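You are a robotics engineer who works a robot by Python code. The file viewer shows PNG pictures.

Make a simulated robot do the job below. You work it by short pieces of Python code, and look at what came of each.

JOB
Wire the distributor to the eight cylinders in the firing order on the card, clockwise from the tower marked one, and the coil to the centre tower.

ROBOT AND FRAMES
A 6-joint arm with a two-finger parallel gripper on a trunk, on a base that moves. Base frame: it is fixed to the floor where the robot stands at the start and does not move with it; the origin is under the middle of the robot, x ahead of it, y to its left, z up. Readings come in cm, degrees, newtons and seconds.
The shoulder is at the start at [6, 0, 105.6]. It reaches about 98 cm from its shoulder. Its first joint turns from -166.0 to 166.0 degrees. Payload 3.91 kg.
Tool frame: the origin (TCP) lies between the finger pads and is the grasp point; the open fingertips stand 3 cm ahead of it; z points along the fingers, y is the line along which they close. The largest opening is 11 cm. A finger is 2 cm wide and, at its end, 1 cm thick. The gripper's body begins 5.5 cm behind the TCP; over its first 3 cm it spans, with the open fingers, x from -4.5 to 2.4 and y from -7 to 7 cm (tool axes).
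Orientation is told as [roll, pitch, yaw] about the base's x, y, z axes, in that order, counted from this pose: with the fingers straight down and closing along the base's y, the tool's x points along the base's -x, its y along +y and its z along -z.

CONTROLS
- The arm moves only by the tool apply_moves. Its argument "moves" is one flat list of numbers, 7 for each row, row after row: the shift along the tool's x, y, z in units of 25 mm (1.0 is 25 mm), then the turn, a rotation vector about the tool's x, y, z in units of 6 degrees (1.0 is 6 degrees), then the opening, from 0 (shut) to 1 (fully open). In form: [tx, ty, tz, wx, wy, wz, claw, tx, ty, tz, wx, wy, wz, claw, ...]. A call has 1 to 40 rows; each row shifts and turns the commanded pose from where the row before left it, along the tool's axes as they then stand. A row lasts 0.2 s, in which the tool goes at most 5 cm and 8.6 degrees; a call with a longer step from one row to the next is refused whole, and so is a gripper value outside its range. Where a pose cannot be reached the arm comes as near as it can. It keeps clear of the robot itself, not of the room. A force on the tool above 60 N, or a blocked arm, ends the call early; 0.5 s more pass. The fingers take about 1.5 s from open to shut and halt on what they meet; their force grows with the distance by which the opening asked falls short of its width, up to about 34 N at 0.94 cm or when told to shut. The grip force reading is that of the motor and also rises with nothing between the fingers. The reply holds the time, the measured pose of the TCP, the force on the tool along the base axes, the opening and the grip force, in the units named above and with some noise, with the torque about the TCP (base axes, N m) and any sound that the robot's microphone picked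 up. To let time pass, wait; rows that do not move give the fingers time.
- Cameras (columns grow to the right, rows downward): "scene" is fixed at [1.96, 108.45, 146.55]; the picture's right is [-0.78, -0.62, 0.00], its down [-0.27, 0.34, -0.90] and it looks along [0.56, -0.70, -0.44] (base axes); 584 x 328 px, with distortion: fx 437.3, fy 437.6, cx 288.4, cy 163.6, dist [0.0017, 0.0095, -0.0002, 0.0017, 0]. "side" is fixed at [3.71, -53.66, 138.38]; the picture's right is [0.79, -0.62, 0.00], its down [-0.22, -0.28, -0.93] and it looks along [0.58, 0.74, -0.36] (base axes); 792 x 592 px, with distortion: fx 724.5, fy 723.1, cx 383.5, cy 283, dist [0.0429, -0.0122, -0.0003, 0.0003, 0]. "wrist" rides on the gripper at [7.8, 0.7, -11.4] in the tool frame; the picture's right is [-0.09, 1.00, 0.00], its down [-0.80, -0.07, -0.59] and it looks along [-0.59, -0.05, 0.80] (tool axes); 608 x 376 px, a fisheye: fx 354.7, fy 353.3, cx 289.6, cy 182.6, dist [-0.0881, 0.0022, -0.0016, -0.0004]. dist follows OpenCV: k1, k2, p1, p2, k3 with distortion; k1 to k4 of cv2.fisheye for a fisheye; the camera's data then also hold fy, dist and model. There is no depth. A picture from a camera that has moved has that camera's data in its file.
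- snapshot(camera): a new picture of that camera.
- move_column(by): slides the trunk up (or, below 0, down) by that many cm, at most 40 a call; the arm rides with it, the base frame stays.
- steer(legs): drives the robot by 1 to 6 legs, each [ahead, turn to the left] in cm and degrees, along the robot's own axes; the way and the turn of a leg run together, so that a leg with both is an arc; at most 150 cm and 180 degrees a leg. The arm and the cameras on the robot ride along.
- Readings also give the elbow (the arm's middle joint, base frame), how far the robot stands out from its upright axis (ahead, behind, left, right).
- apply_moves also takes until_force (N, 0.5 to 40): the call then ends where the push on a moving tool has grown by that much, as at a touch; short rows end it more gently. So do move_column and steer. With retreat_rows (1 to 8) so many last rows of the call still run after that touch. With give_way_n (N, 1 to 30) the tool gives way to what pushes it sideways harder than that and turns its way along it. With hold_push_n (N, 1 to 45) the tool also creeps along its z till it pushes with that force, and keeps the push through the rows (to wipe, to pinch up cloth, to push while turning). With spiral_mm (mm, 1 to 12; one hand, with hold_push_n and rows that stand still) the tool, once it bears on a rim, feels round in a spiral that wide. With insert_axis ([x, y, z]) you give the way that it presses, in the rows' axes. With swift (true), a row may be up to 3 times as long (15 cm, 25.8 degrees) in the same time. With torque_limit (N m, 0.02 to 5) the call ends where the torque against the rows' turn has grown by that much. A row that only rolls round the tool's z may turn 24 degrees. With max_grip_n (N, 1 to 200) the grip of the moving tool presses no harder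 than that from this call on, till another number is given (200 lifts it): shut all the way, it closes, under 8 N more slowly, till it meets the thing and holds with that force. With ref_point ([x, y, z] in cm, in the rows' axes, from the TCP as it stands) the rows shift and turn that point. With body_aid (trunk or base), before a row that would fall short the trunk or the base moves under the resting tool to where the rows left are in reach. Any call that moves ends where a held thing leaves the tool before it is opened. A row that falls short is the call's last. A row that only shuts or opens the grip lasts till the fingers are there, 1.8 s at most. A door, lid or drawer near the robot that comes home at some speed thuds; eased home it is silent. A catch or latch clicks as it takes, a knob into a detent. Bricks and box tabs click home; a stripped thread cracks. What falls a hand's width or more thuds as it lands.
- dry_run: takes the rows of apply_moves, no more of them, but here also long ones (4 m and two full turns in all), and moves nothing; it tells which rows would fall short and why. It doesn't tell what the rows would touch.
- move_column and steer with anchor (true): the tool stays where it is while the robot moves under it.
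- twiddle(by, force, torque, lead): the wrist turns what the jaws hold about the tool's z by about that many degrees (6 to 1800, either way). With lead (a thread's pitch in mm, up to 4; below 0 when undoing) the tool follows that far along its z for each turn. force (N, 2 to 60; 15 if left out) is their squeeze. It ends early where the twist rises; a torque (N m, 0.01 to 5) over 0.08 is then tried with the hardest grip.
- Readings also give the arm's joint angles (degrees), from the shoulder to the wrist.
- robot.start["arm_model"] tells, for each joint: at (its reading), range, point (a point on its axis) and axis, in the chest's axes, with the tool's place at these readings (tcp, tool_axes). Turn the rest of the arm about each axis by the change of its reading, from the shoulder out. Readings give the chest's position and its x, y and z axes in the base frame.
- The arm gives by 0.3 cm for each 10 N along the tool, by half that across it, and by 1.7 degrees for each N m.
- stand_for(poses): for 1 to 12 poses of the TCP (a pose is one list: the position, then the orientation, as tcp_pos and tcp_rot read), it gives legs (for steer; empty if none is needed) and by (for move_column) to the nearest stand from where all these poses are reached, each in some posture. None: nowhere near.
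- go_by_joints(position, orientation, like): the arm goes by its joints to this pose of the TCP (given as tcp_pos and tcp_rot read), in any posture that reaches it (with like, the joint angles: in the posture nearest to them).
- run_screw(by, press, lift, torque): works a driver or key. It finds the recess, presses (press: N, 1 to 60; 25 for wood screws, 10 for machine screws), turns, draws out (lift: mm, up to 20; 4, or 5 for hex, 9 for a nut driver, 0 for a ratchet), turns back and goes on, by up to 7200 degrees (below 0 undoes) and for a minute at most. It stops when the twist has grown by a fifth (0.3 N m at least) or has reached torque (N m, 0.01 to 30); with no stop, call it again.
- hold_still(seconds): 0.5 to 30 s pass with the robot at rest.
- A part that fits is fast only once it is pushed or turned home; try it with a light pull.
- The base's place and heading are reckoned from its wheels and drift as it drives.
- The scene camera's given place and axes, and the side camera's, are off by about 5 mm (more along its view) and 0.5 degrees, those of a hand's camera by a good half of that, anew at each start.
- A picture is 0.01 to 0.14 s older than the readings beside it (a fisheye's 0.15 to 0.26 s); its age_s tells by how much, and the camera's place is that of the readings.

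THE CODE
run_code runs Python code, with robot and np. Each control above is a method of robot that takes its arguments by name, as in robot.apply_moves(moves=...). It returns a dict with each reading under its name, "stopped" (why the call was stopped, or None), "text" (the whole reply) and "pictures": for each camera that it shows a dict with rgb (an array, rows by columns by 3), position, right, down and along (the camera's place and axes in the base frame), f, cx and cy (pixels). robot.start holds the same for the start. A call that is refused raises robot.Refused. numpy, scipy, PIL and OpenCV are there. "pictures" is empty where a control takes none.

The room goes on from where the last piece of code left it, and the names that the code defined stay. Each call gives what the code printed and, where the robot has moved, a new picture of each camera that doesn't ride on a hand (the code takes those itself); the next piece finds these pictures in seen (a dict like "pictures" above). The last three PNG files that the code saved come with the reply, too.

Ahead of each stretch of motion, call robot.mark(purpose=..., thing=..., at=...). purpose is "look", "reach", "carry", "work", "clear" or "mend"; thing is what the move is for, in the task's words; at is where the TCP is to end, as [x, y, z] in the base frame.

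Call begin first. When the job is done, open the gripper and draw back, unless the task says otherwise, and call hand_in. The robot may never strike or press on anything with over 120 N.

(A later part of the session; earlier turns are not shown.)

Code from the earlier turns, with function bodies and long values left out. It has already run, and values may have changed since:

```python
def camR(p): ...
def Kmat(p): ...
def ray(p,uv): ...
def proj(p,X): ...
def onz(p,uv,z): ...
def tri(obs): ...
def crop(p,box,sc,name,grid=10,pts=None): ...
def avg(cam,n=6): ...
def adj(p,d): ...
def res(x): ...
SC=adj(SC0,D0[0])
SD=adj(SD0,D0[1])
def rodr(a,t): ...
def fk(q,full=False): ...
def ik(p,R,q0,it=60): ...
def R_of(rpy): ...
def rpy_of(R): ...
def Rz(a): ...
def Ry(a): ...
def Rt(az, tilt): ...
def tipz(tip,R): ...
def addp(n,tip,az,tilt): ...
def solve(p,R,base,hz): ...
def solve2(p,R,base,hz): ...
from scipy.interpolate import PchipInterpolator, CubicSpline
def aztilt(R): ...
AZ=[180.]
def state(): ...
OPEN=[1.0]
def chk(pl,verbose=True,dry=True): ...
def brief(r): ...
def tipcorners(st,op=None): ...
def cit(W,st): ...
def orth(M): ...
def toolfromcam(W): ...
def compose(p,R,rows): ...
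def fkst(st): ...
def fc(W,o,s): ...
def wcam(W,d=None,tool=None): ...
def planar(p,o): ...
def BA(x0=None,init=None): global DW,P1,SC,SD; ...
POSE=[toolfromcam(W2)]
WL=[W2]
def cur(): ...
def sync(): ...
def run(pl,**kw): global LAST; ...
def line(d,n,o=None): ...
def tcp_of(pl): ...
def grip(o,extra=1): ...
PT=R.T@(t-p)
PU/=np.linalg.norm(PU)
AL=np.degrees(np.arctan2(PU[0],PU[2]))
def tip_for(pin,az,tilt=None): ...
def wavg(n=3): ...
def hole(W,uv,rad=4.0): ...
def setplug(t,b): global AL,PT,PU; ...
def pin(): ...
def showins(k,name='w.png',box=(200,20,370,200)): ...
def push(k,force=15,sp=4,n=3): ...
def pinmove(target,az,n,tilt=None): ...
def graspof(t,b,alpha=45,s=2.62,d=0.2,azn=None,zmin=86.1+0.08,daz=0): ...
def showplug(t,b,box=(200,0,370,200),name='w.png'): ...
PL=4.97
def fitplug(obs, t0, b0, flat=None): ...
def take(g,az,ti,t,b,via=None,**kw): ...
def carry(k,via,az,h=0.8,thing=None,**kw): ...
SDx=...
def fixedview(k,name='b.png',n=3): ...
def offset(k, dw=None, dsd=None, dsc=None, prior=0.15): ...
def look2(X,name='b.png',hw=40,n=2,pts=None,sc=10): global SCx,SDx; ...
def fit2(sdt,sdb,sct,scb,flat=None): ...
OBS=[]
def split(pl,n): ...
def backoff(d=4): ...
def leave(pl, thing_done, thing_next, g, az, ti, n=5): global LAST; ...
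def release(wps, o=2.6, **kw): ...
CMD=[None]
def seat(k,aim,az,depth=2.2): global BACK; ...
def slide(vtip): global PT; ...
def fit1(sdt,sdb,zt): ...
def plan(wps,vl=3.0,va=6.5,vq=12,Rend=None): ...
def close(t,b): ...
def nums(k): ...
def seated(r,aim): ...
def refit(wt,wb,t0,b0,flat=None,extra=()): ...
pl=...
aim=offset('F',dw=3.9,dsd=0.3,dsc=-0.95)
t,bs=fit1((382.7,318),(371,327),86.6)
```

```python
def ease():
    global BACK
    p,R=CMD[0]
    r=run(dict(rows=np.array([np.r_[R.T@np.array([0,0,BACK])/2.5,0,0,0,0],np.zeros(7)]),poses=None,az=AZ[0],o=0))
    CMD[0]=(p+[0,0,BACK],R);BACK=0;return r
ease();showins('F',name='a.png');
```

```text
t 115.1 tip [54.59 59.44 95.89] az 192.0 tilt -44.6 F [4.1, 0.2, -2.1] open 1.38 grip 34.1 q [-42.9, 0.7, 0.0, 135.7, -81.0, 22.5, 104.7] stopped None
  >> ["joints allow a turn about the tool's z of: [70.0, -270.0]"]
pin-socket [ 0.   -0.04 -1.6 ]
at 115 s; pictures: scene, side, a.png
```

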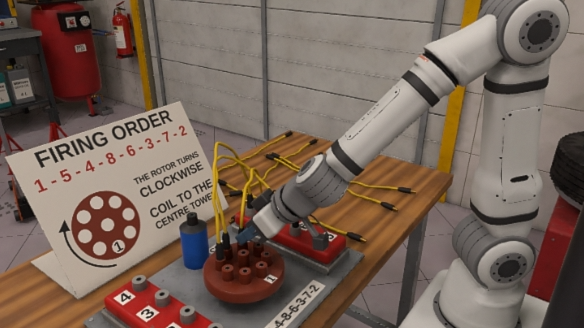

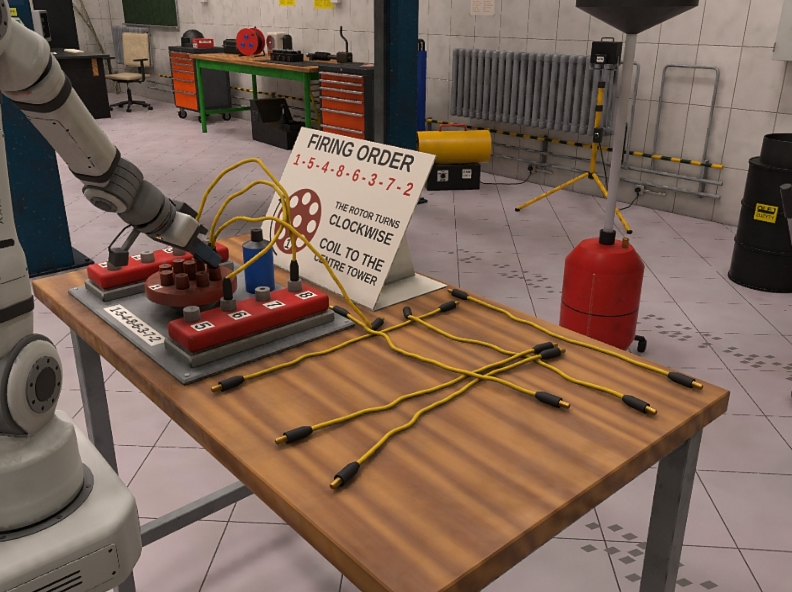

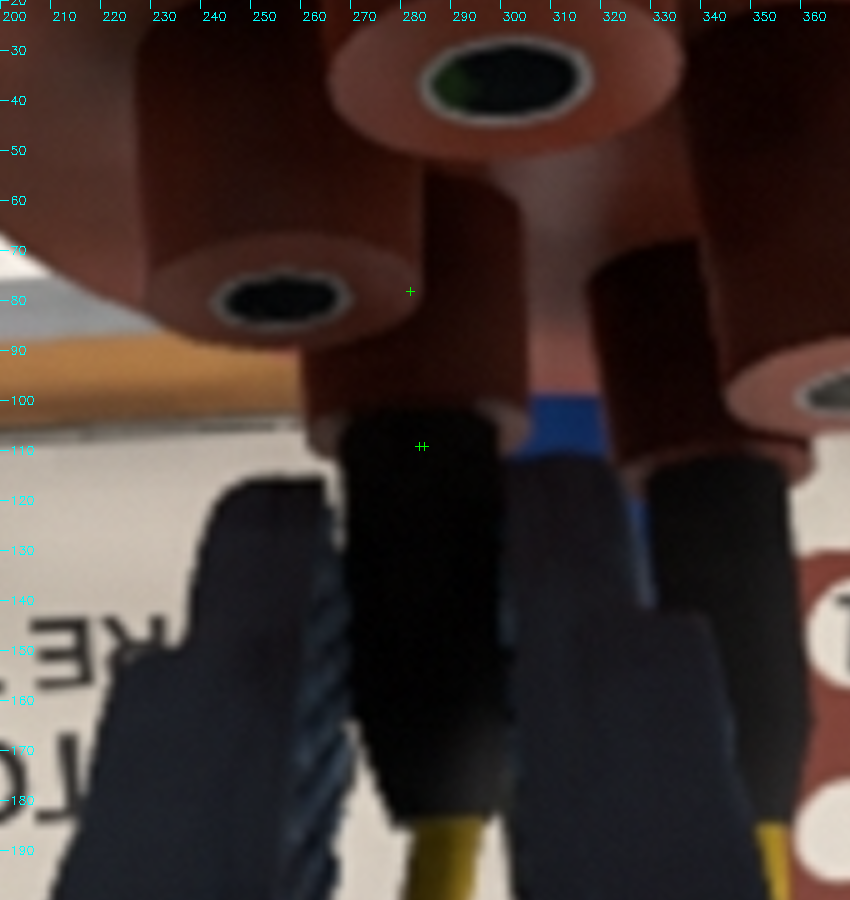

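```python
def release(wps,o=2.6,**kw):
    p,R=CMD[0];POSE[0]=(p+[0,0,BACK],R)
    OPEN[0]=o/11;pl=plan(wps,**kw);chk(pl,dry=False)
    first=np.r_[R.T@np.array([0,0,BACK])/2.5,0,0,0,0]
    pl['rows']=np.r_[[first] if BACK else np.zeros((0,7)),[np.r_[np.zeros(6),o/11]],pl['rows'],[np.r_[np.zeros(6),pl['o']]]];return pl
b=bs[0];g,az,ti=graspof(t,b,55,azn=40,zmin=86.2)
pl=release([backoff(4),((47,51,106),175,-28,3.0),((58,31,104),100,8)],o=2.3)
leave(pl,'third lead, seated in its tower','third lead, plug for cylinder 3',g,az,ti,n=5)
SDx=avg('side',2);SCx=avg('scene',3)
crop(SCx,(195,125,335,265),8,'b.png',10);crop(WL[0],(0,0,608,260),2.7,'w.png',50);
```

```text
grasp [73.24 37.04 86.71] az 28.5 tilt 30.9 pitch 4.1 depth 0.08
rows 21 qmin [-47. -17. 104. -81.  22.  57.] qmax [  9.   6. 137.   8.  72. 105.] maxstep [ 4.  4.  3. 12.  7. 10.] end [  9.   6. 104.   8.  72.  70.] ikerr 0.000
t 121.3 tip [ 57.67  31.03 104.12] az 99.9 tilt 8.2 F [0.2, -0.8, 0.5] open 3.05 grip 0.0 q [8.8, 5.2, 0.0, 105.0, 8.3, 72.1, 70.2] stopped None
  >> ["joints allow a turn about the tool's z of: [100.0, -240.0]"]
  err [-0.35  0.02  0.12] [ 0.22 -0.3  -0.13]
at 121 s; pictures: scene, side, b.png, w.png
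```

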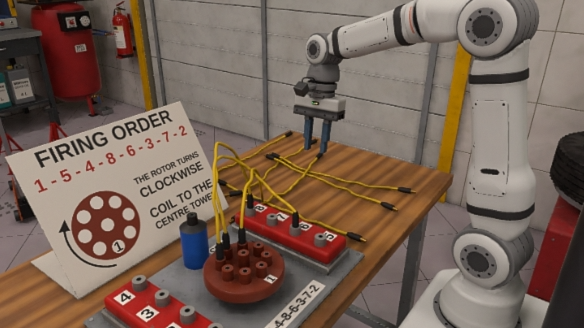

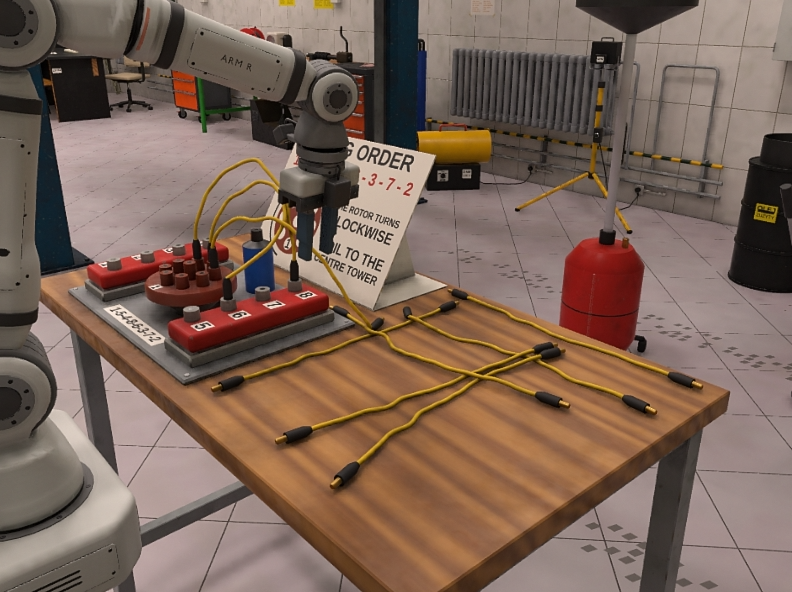

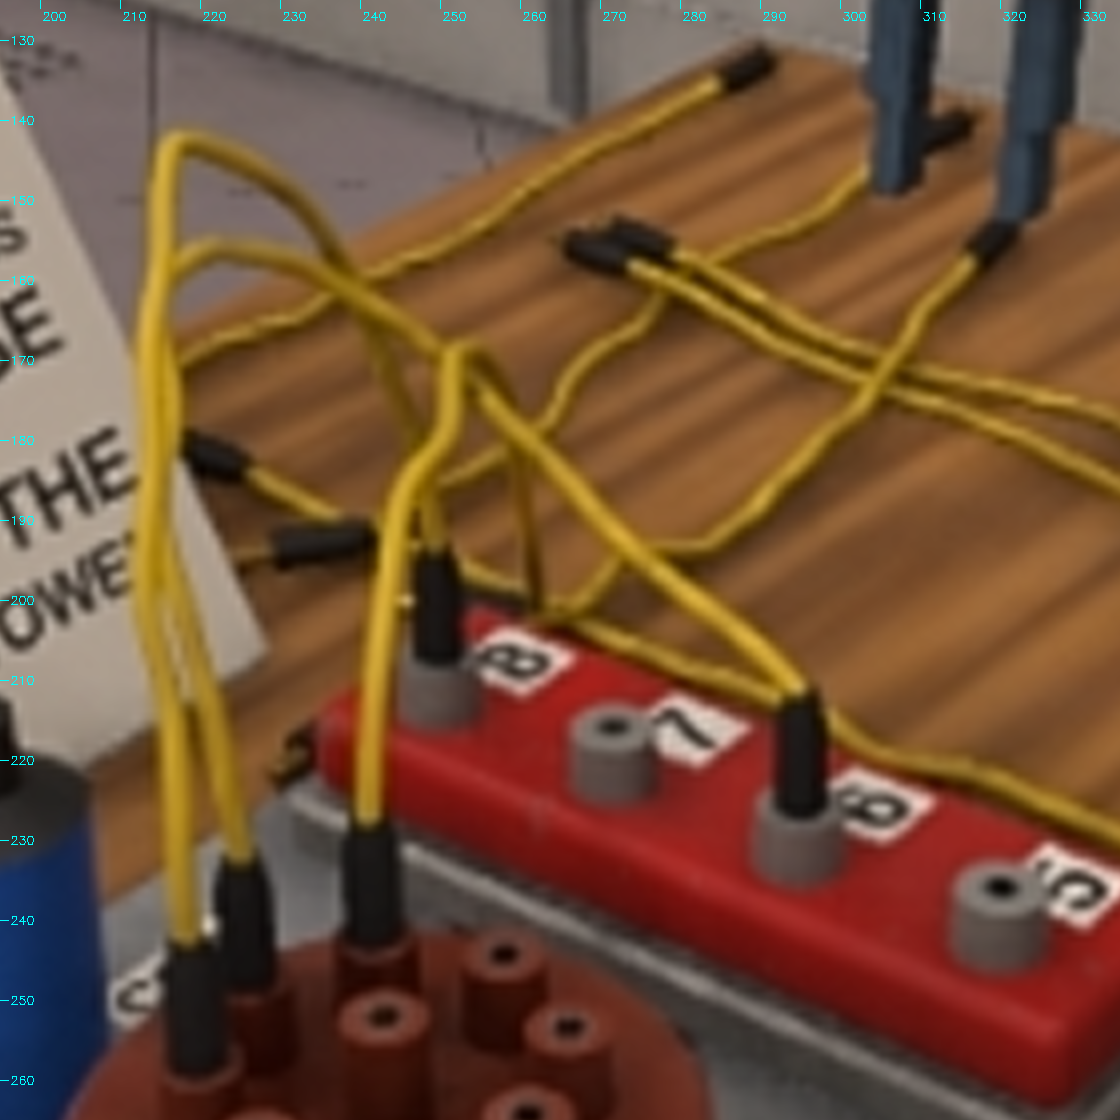

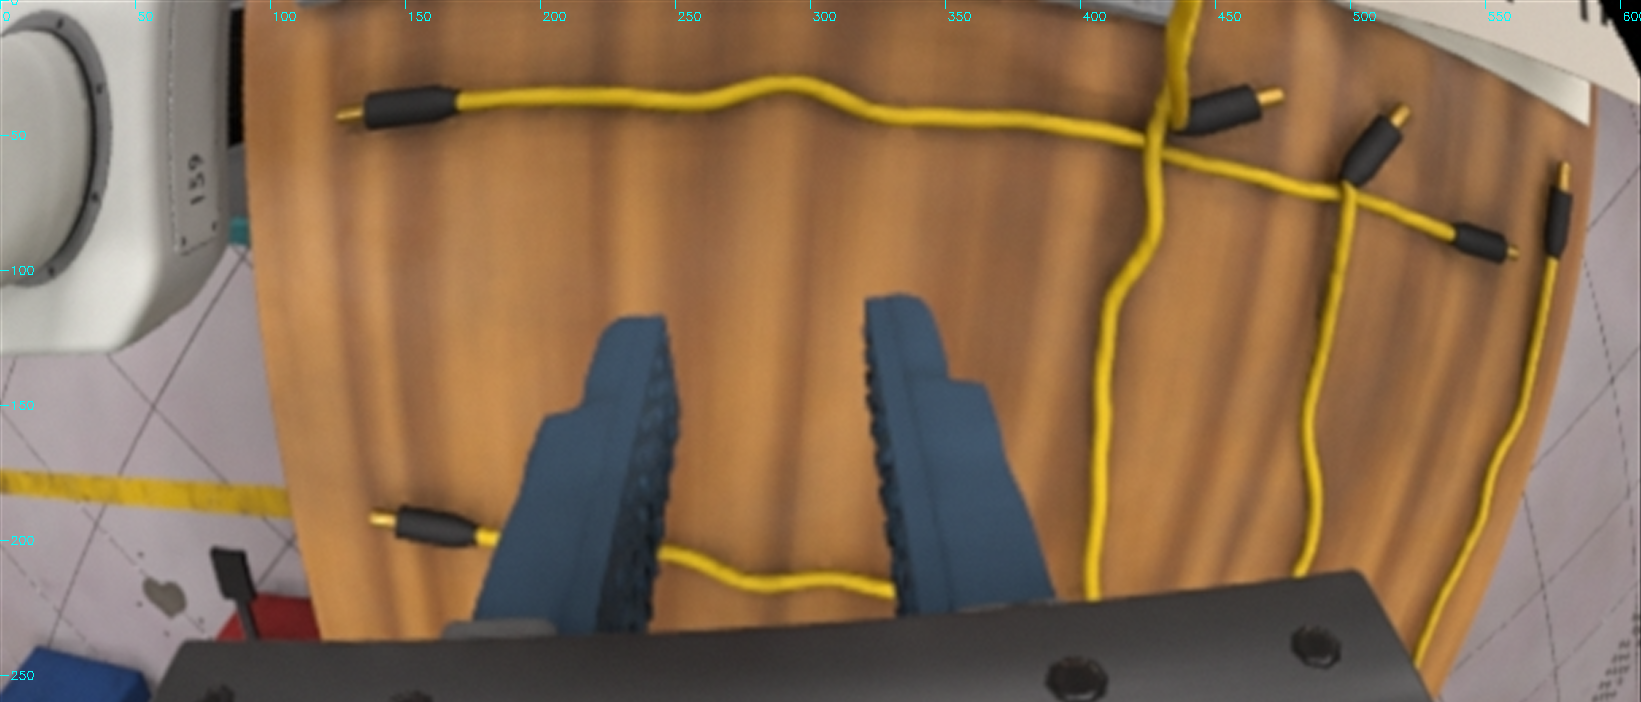

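```python
def dens(P,n=300):
    P=np.array(P,float);s=np.r_[0,np.cumsum(np.linalg.norm(np.diff(P,axis=0),axis=1))];return PchipInterpolator(s,P)(np.linspace(0,s[-1],n))
def curve3(c1,A,c2,B,n=120,show=12):
    A=dens(A,n);B=dens(B,n);d1=ray(c1,A);d2=ray(c2,B);o1=c1['position'];o2=c2['position'];w=o1-o2
    b=d1@d2.T;d=(d1@w)[:,None];e=(d2@w)[None];den=1-b*b;s=(b*e-d)/den;t=(e-b*d)/den
    X1=o1+s[...,None]*d1[:,None];X2=o2+t[...,None]*d2[None];C=np.linalg.norm(X1-X2,axis=2)
    Dp=np.full((n+1,n+1),1e9);Dp[0,0]=0
    for i in range(n):
        for j in range(n): Dp[i+1,j+1]=C[i,j]+min(Dp[i,j],Dp[i,j+1]+.05,Dp[i+1,j]+.05)
    i=j=n;path=[]
    while i>0 and j>0:
        path.append((i-1,j-1));k=np.argmin([Dp[i-1,j-1],Dp[i-1,j]+.05,Dp[i,j-1]+.05]);i-=k!=2;j-=k!=1
    X=np.array([(X1[i,j]+X2[i,j])/2 for i,j in path[::-1]]);Y=dens(X[::6],show)
    print('len %.1f maxgap %.2f'%(np.linalg.norm(np.diff(Y,axis=0),axis=1).sum(),max(C[i,j] for i,j in path)));print(Y.round(1).tolist());return dens(X[::6],80)
CF=curve3(SD,[(212,243),(220,230),(238,218),(250,219),(268,217),(280,220),(300,237),(322,260),(340,287),(350,302),(365,318),(371,326)],SC,[(241,228),(241.5,210),(244,192),(247,184),(250.5,178),(251.5,170),(253,168.5),(257,174),(260,184),(261.5,195),(262.5,201)])
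CE=curve3(SD,[(210,243),(213,222),(228,199),(243,190),(258,181),(272,185),(282,198),(284,218),(277,235),(262,252),(245,266),(226,277)],SC,[(225,232),(220,212),(216,195),(216,175),(216.5,160),(222,156),(232,158),(245,165),(256,175),(270,190),(283,200),(295,211)])
CD=curve3(SD,[(195,240),(197,220),(205,195),(222,173),(243,161),(255,159),(268,172),(283,192),(289,215),(293,240),(294,260)],SC,[(218,242),(217,220),(213.5,200),(213.5,170),(215,148),(218,143),(228,146),(237,157),(243,170),(248,184),(249,194)])
c=wcam(WL[0]);OBS[:]=[(SD,0,(382.7,318),1.2),(SD,PL,(371,327),1)]
t,b=refit((1282/2.7,95/2.7),(1176/2.7,122/2.7),t,b,0.15)
g,az,ti=graspof(t,b,55,azn=40,zmin=86.2)
```

```text
len 38.0 maxgap 0.80
[[54.5, 59.8, 98.8], [55.5, 58.2, 101.6], [56.9, 55.9, 103.8], [58.5, 52.9, 104.3], [60.4, 50.1, 104.9], [62.5, 47.5, 104.0], [63.8, 45.2, 101.9], [65.3, 43.1, 99.5], [66.5, 41.2, 96.9], [67.6, 39.7, 94.0], [68.8, 38.2, 91.1], [70.4, 36.4, 88.6]]
len 38.9 maxgap 0.22
[[55.7, 62.6, 98.2], [56.5, 62.7, 101.7], [58.2, 62.1, 104.7], [60.2, 60.1, 106.9], [62.2, 58.0, 109.0], [64.2, 55.2, 109.1], [64.3, 52.0, 107.7], [63.3, 49.4, 105.5], [61.4, 47.8, 103.0], [58.7, 47.3, 100.8], [55.5, 46.9, 99.2], [52.2, 46.9, 97.9]]
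len 39.7 maxgap 0.23
[[54.3, 65.7, 98.3], [54.7, 65.3, 101.9], [55.8, 64.7, 105.3], [57.2, 63.4, 108.3], [59.0, 61.5, 110.8], [61.0, 59.2, 112.6], [63.1, 56.2, 112.8], [63.5, 53.2, 110.9], [64.2, 50.9, 108.2], [64.2, 49.3, 105.0], [64.0, 48.2, 101.5], [63.8, 47.7, 98.0]]
tip [75.82 37.63 86.79] back [71.36 35.44 86.99] off [-0.3   0.27  0.01] res [-0.1 -0.2 -0.1 -0.1  1.1 -0.3  0.2  0.4 -0.  -1.2  1.1  0.1  0.5 -0.3]
grasp [73.47 36.47 86.74] az 26.3 tilt 32.8 pitch 2.2 depth 0.15
at 121 s; pictures: none, as the robot has not moved
```

```python
g,az,ti=graspof(t,b,58,azn=40,zmin=86.18,daz=6)
pl=plan([((69,31.5,97),55,22,2.4),(g+[0.2,-0.4,4],az,ti)]);chk(pl,dry=False);pl['rows']=np.r_[pl['rows'],[np.r_[np.zeros(6),pl['o']]]]
run(pl);showplug(t,b,(170,0,400,220))
```

```text
grasp [73.46 36.47 86.69] az 32.3 tilt 29.8 pitch 2.2 depth 0.20
rows 13 qmin [  5.   5. 101.   8.  29.  70.] qmax [ 12.  22. 109.  37.  72. 114.] maxstep [2. 2. 2. 3. 7. 4.] end [  5.  22. 109.  37.  29. 114.] ikerr 0.000
t 124.5 tip [73.82 36.09 90.54] az 32.2 tilt 29.8 F [0.4, -0.4, -0.2] open 2.46 grip 0.1 q [5.5, 22.5, 0.0, 108.8, 37.2, 29.1, 113.8] stopped None
  >> ["joints allow a turn about the tool's z of: [60.0, -280.0]"]
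  err [ 0.16  0.02 -0.15] [-0.01 -0.05 -0.01]
proj [[281.0, 89.5], [278.2, 178.8]]
at 124 s; pictures: scene, side, w.png
```

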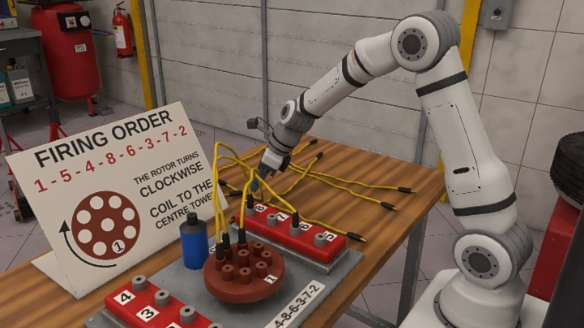

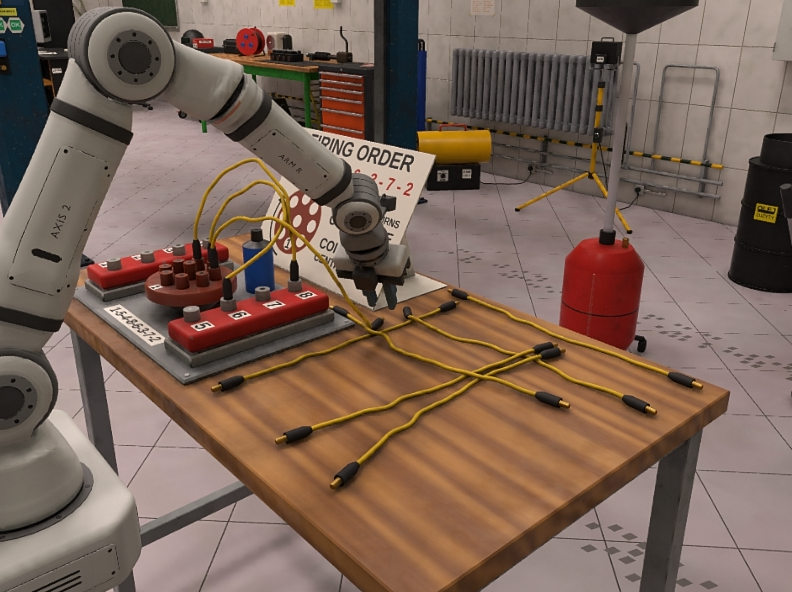

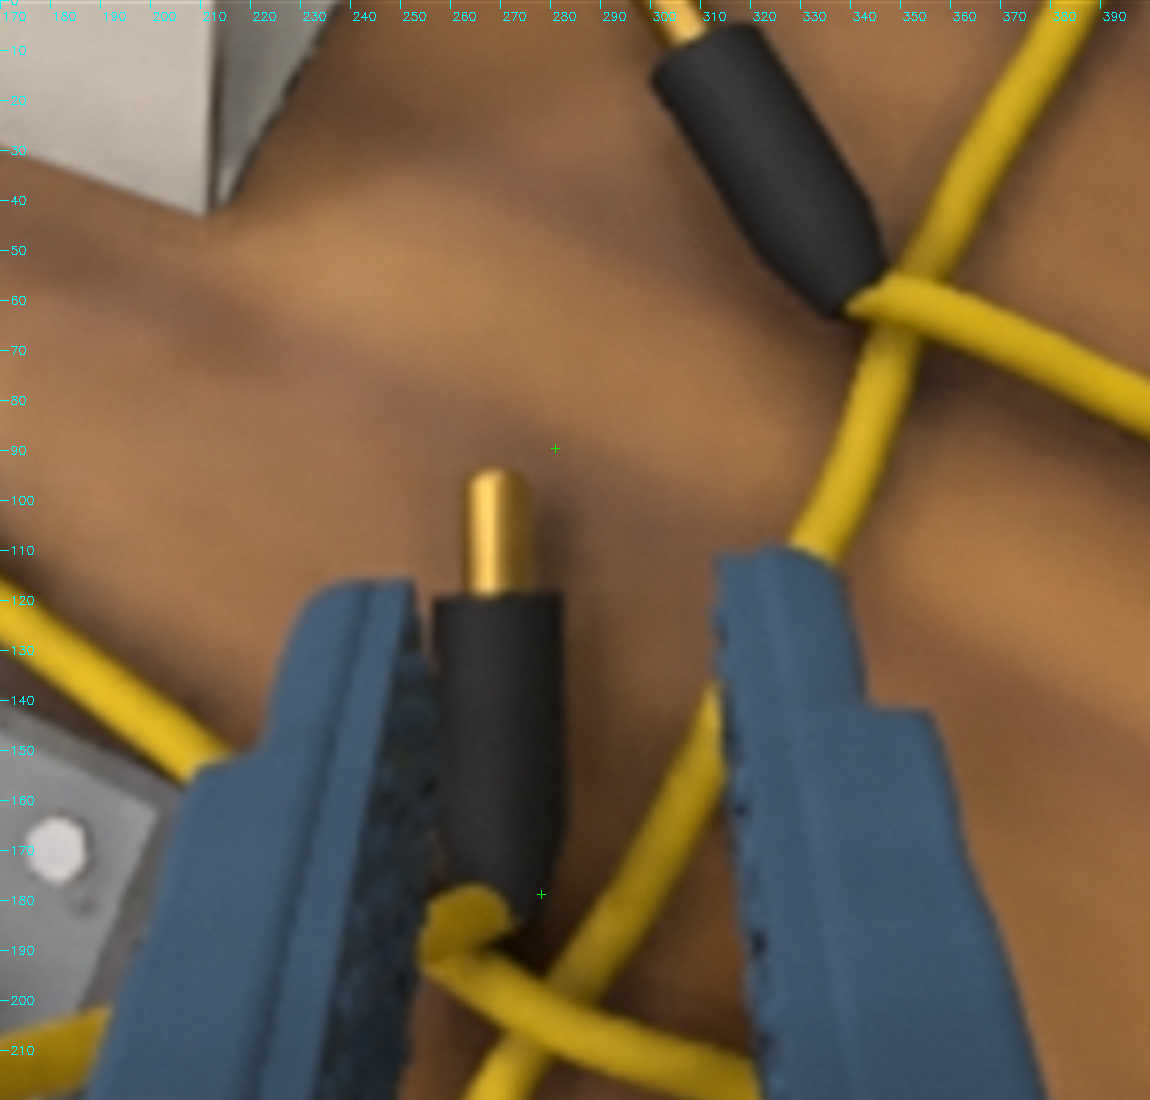

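```python
t,b=refit((269.5,94.3),(270,183.3),t,b,0.1)
g,az,ti=graspof(t,b,58,azn=40,zmin=86.2,daz=3)
uu=(t-b)/PL;uu[2]=0;lf=np.array([-uu[1],uu[0],0]);g=g+lf*0.25
tt_,bb_=take(g,az,ti,t,b,via=[(g+uu*1.5+[0,0,1.5],az,ti),(g+uu*1.4+[0,0,0.1],az,ti)],until_force=5);print(tt_,bb_);showplug(t,b,(200,30,370,220))
```

```text
tip [75.29 38.08 86.74] back [70.92 35.72 86.93] off [0.09 0.02 0.02] res [ 0.  -0.   0.  -0.  -0.  -0.2 -0.1  0.7 -0.   0.4  0.1  0.2  0.2 -0.5]
grasp [72.99 36.83 86.7 ] az 31.4 tilt 29.8 pitch 2.2 depth 0.14
t 127.1 tip [73.02 37.08 86.6 ] az 31.3 tilt 29.9 F [3.1, 0.4, 1.9] open 2.43 grip 0.1 q [4.2, 24.7, 0.0, 112.7, 44.6, 23.2, 107.5] stopped None
  >> ["joints allow a turn about the tool's z of: [60.0, -280.0]"]
  err [ 0.14  0.04 -0.1 ] [-0.21 -0.2  -0.03]
[2.2  0.34 4.11] [-2.    0.08  1.47]
proj [[287.9, 77.1], [290.5, 188.4]]
at 127 s; pictures: scene, side, w.png
```

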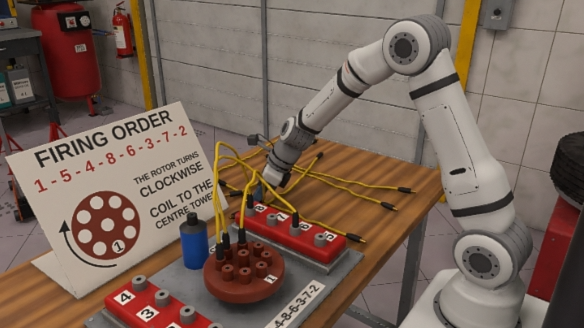

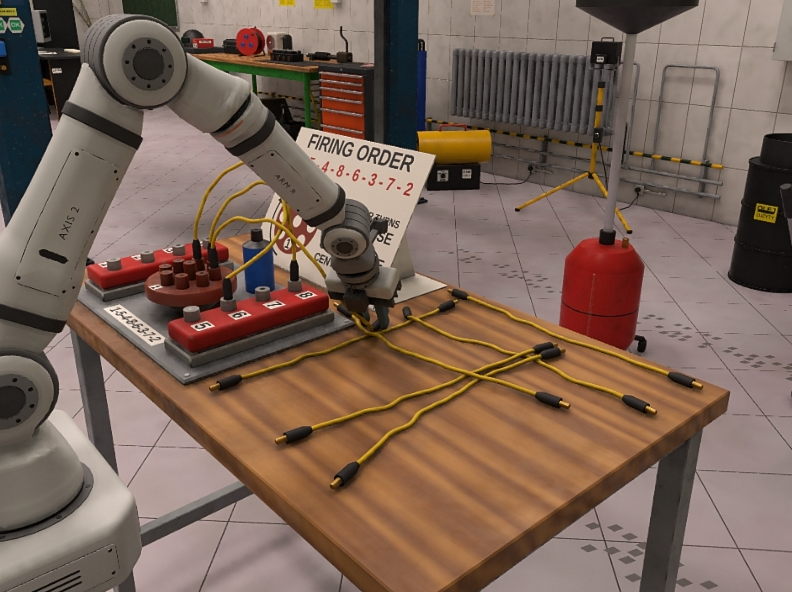

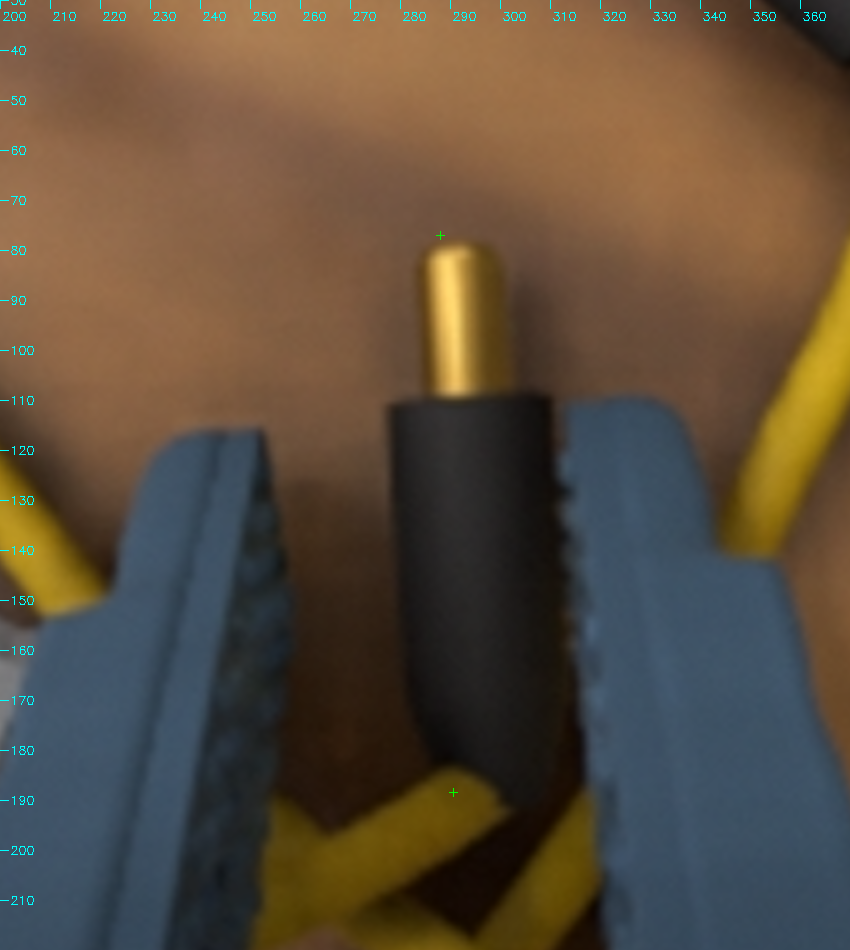

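```python
pl=line(-uu*0.3-lf*0.1+[0,0,0.08],2);pl['poses']=None;run(pl)
ok=close(t,b);WL[0]=wavg(2);p,R=cur();showplug(p+R@PT,p+R@(PT-PL*PU),(200,30,370,220))
```

```text
t 128.0 tip [72.78 36.73 86.78] az 31.3 tilt 29.8 F [2.4, 0.2, -1.2] open 2.43 grip 0.1 q [4.5, 24.4, 0.0, 113.1, 44.7, 23.4, 107.1] stopped None
  >> ["joints allow a turn about the tool's z of: [60.0, -280.0]"]
t 128.7 tip [72.6  36.68 86.89] az 31.3 tilt 29.8 F [1.1, 0.8, 1.4] open 1.34 grip 33.5 q [4.5, 24.2, 0.0, 113.4, 44.8, 23.3, 107.0] stopped None
  >> ['mean force: [0.73, 0.1, 0.64]', "joints allow a turn about the tool's z of: [60.0, -280.0]"]
alpha 58.009751125530606
[2.56 0.02 4.64] [-1.65  0.02  2.01]
proj [[280.4, 66.9], [288.5, 175.1]]
at 129 s; pictures: scene, side, w.png
```

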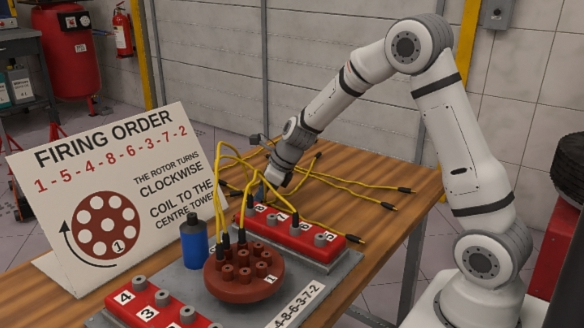

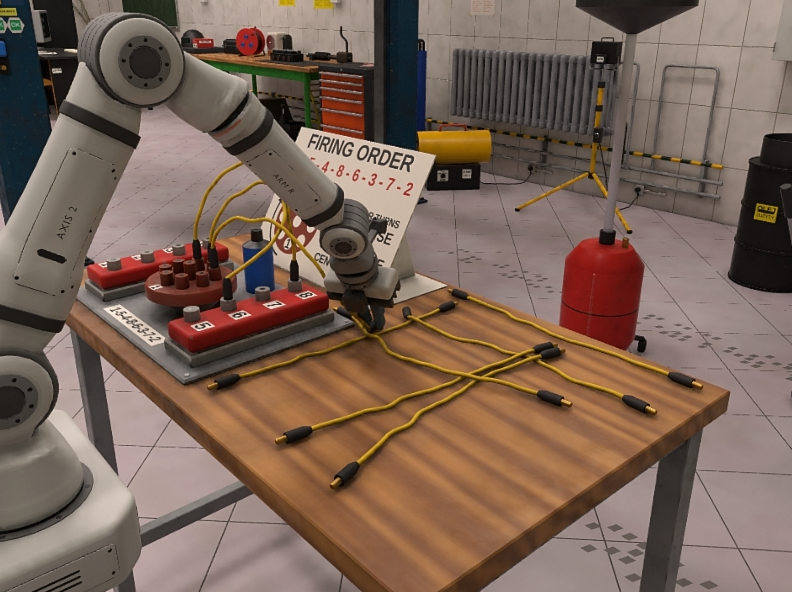

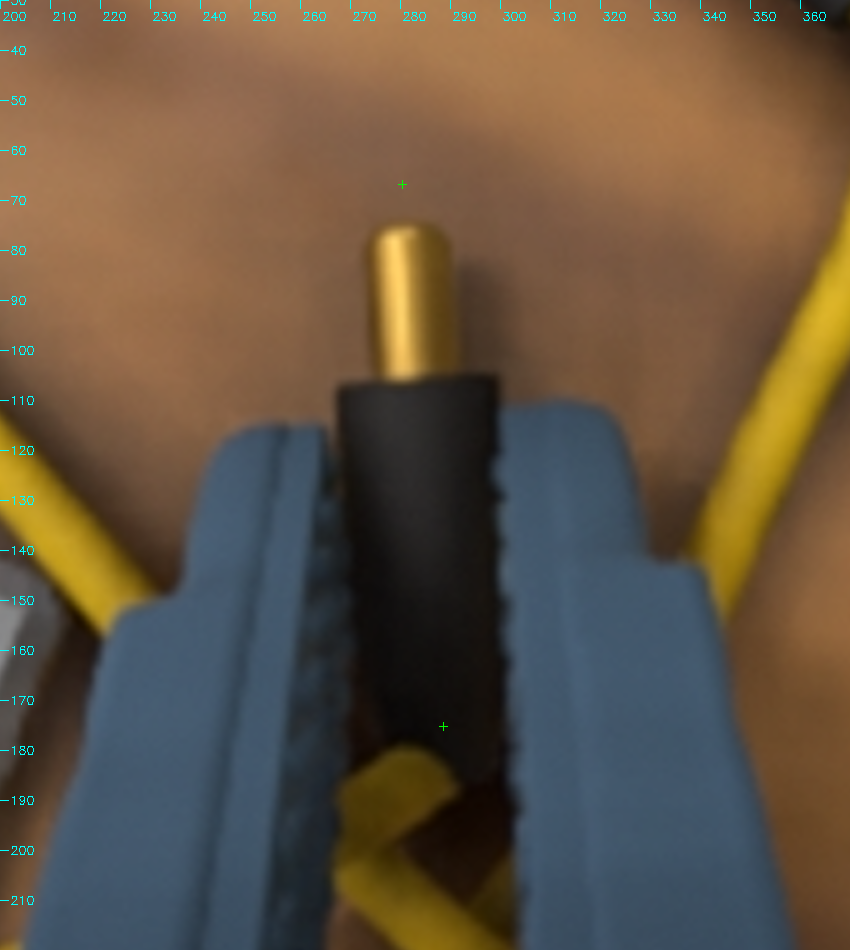

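```python
slide(75)
S=P1['3'];tip0=state()[0]
pl=carry('3',[(tip0+[-0.3,-0.3,6],35,28),((63,38,109),60,18),((55,54,124),95,5),((54,72,120),122,-22),(tip_for(S+[-1,2,7],135),135,-50)],138,thing='third lead to cylinder 3')
```

```text
slide -0.4
rows 34 qmin [-65.   2.  51. -54.  23. 105.] qmax [  5.  42. 113.  45. 109. 124.] maxstep [5. 3. 5. 5. 6. 4.] end [-65.  42.  78. -54.  88. 124.] ikerr 0.000
every row is in reach
at 129 s; pictures: scene, side
```

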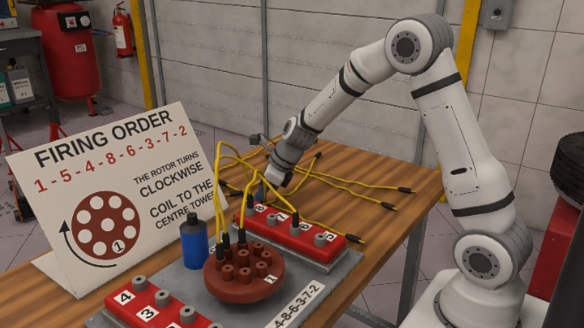

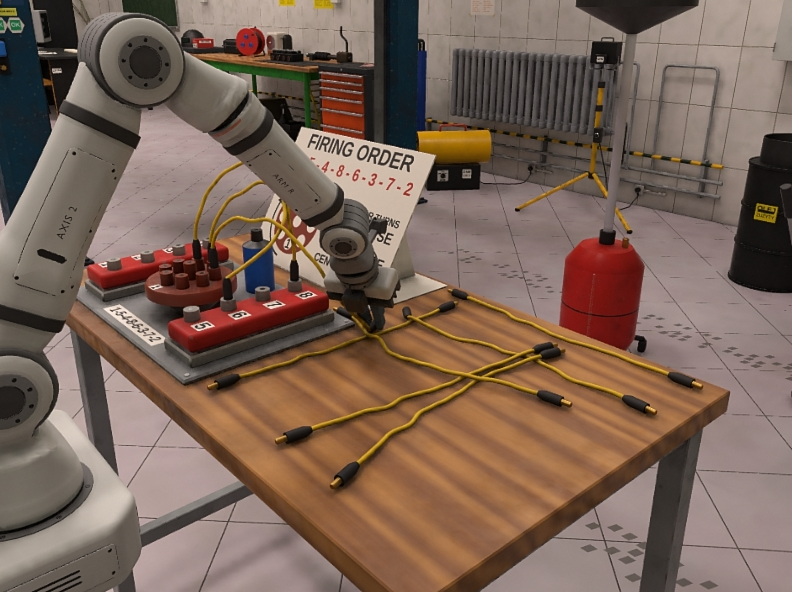

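```python
def part(pl,i,j=None):
    j=len(pl['rows']) if j is None else j
    ps=pl['poses'][i:j];az=aztilt(ps[-1][1])[0];az+=360*round((AZ[0]-az)/360)
    return dict(pl,rows=pl['rows'][i:j],poses=ps,az=az)
run(part(pl,0,8));SDx=avg('side',1);crop(SDx,(180,120,480,380),4,'c.png',20);
```

```text
t 131.0 tip [ 65.    37.74 106.  ] az 54.7 tilt 20.1 F [0.1, 0.3, 0.2] open 1.34 grip 34.5 q [4.3, 7.6, 0.0, 100.6, 19.3, 62.4, 114.9] stopped None
  >> ["joints allow a turn about the tool's z of: [50.0, -280.0]"]
  err [ 0.13  0.25 -0.13] [0.28 0.35 0.13]
at 131 s; pictures: scene, side, c.png
```

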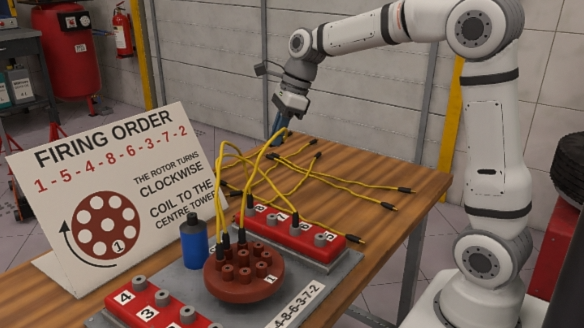

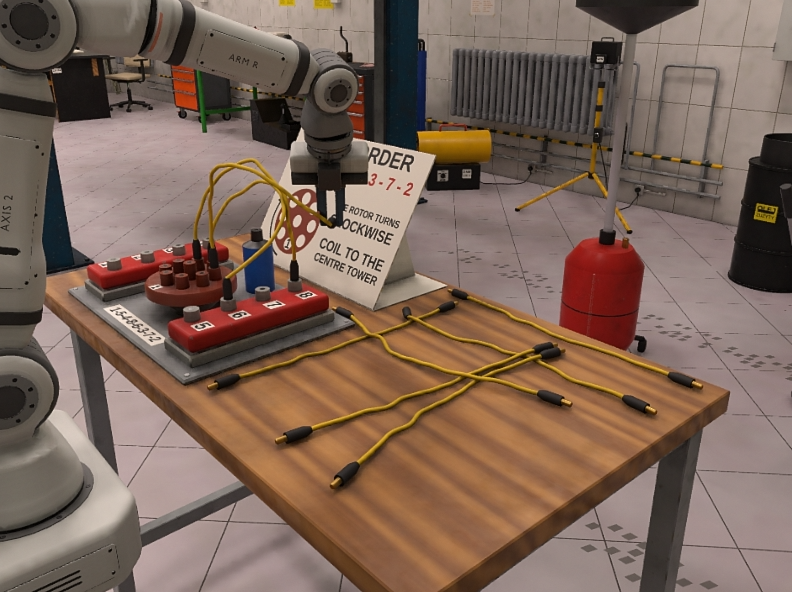

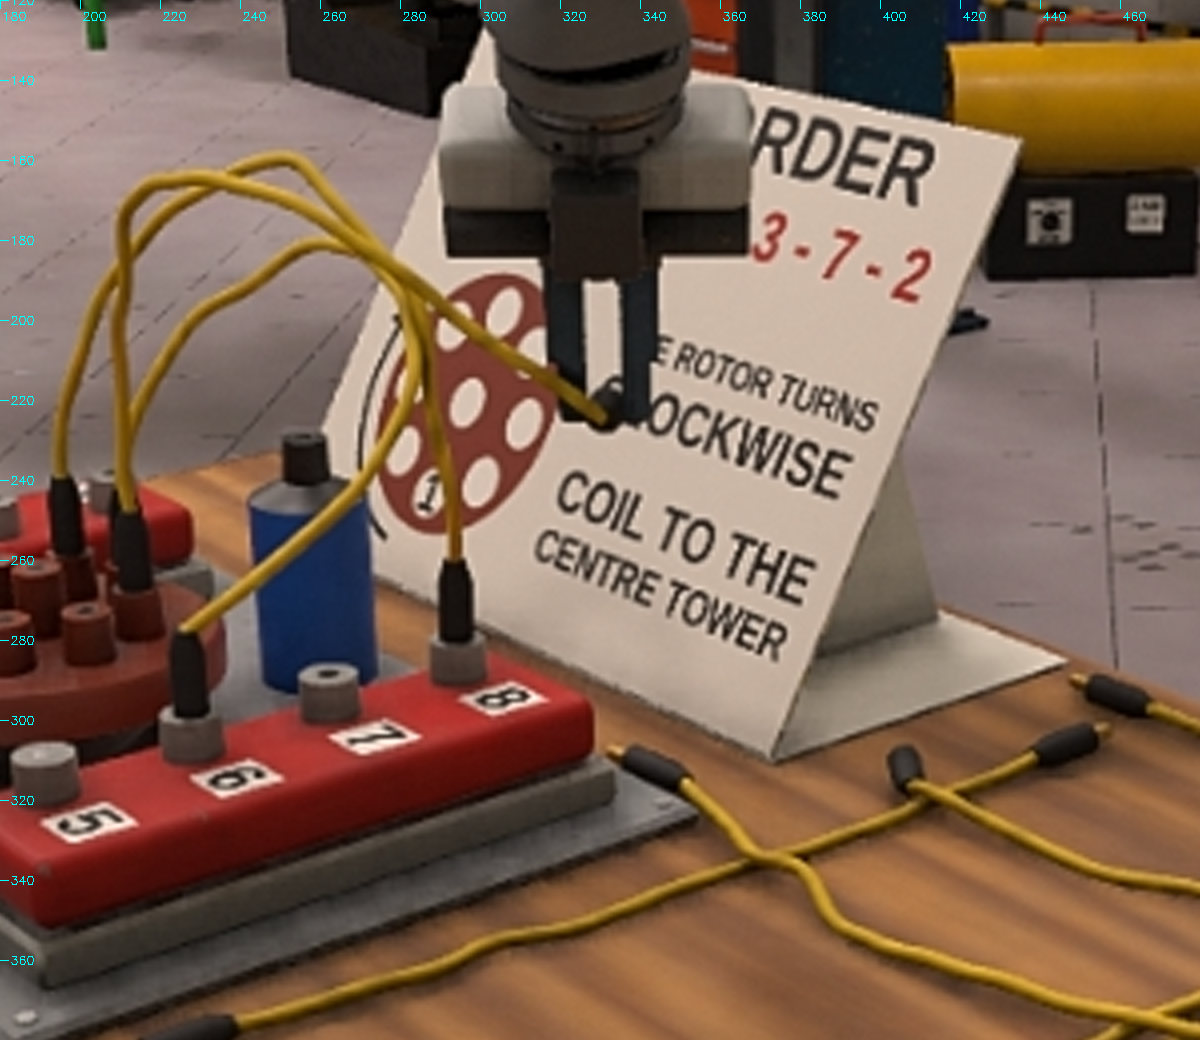

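```python
pl=carry('3',[((63,44,117),72,22),((60.5,57,125.5),98,18),((58.5,71,120),128,-15),(tip_for(S+[0.5,2.5,7],138),138,-50)],140,thing='third lead to cylinder 3')
```

```text
rows 28 qmin [-65.   6.  44. -55.  62.  95.] qmax [  4.  41. 101.  21. 108. 124.] maxstep [4. 3. 6. 6. 4. 4.] end [-65.  41.  79. -55.  87. 124.] ikerr 0.000
every row is in reach
at 131 s; pictures: scene, side
```

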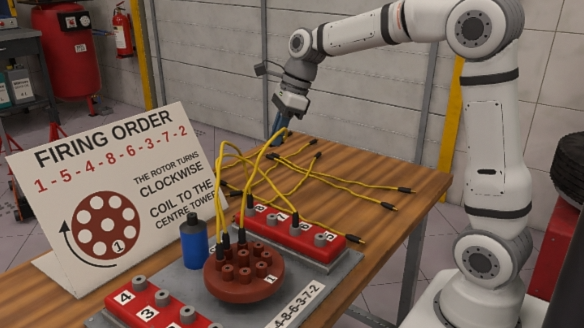

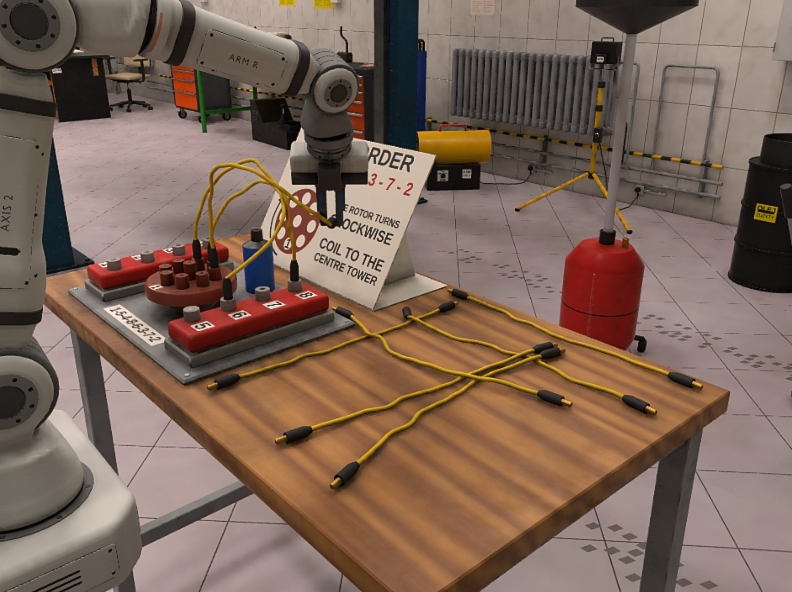

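```python
n=[i for i,(p,R) in enumerate(pl['poses']) if (p+3*R[:,2])[2]<113 and i>12][0]+1
run(part(pl,0,n));SDx=avg('side',1);crop(SDx,(80,60,380,320),4,'c.png',20);
```

```text
t 135.9 tip [ 57.04  78.18 110.46] az 135.1 tilt -37.6 F [0.7, -0.2, -0.1] open 1.34 grip 34.4 q [-58.5, 36.0, 0.0, 56.9, -36.5, 96.8, 103.7] stopped None
  >> ["joints allow a turn about the tool's z of: [60.0, -270.0]"]
  err [ 0.01 -0.15 -0.23] [-0.01 -0.12  0.11]
at 136 s; pictures: scene, side, c.png
```

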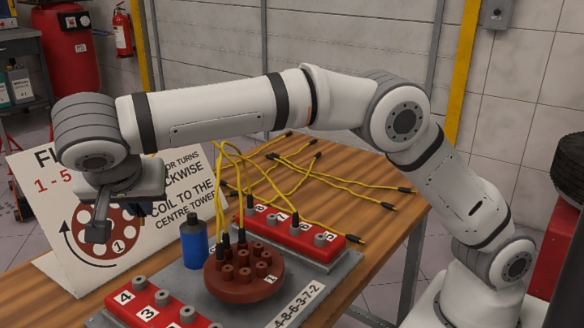

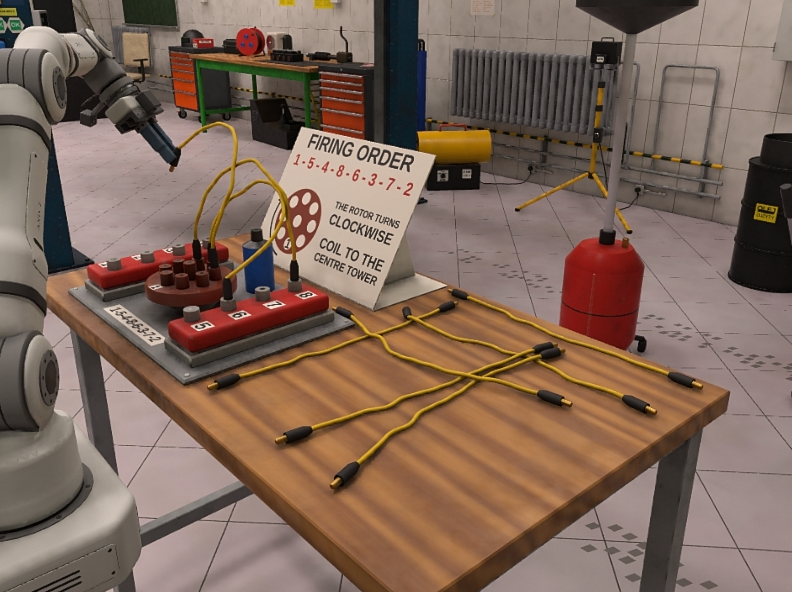

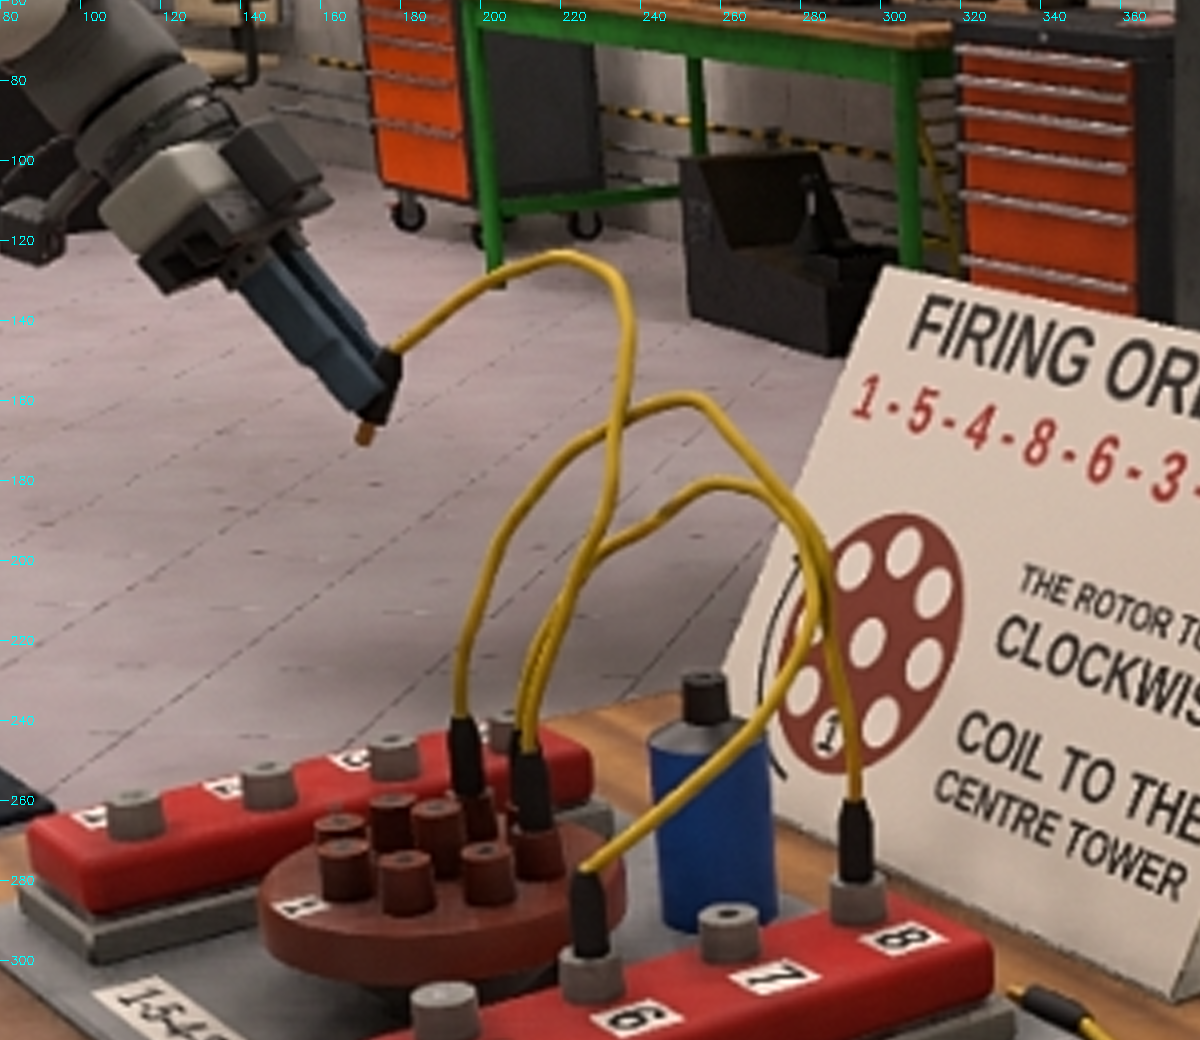

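```python
pl=carry('3',[(tip_for(S+[-4,2,6],140),140,-52),(tip_for(S+[-1.2,0.6,2],141),141,-AL)],141,thing='third lead to cylinder 3')
run(pl);WL[0]=wavg(2);showins('3');fixedview('3');nums('3')
```

```text
rows 8 qmin [-68.  35.  57. -55.  86. 104.] qmax [-58.  40.  80. -36.  97. 123.] maxstep [3. 2. 5. 4. 2. 4.] end [-65.  40.  80. -55.  86. 123.] ikerr 0.000
every row is in reach
t 138.6 tip [55.55 77.82 97.34] az 140.9 tilt -58.2 F [-0.7, 0.5, 0.6] open 1.34 grip 33.7 q [-64.8, 40.3, 0.0, 80.0, -55.1, 86.1, 123.3] stopped None
  >> ["joints allow a turn about the tool's z of: [40.0, -290.0]"]
  err [-0.15 -0.11  0.1 ] [-0.35  0.06 -0.14]
pin-socket [-0.16 -0.14  0.91]
[[177.03, 240.85], [178.02, 244.96]]
[[162.15, 289.44], [161.53, 293.56]]
wrist pin, hole [[281.0, 75.1], [284.4, 56.4]]
at 139 s; pictures: scene, side, w.png, b.png
```

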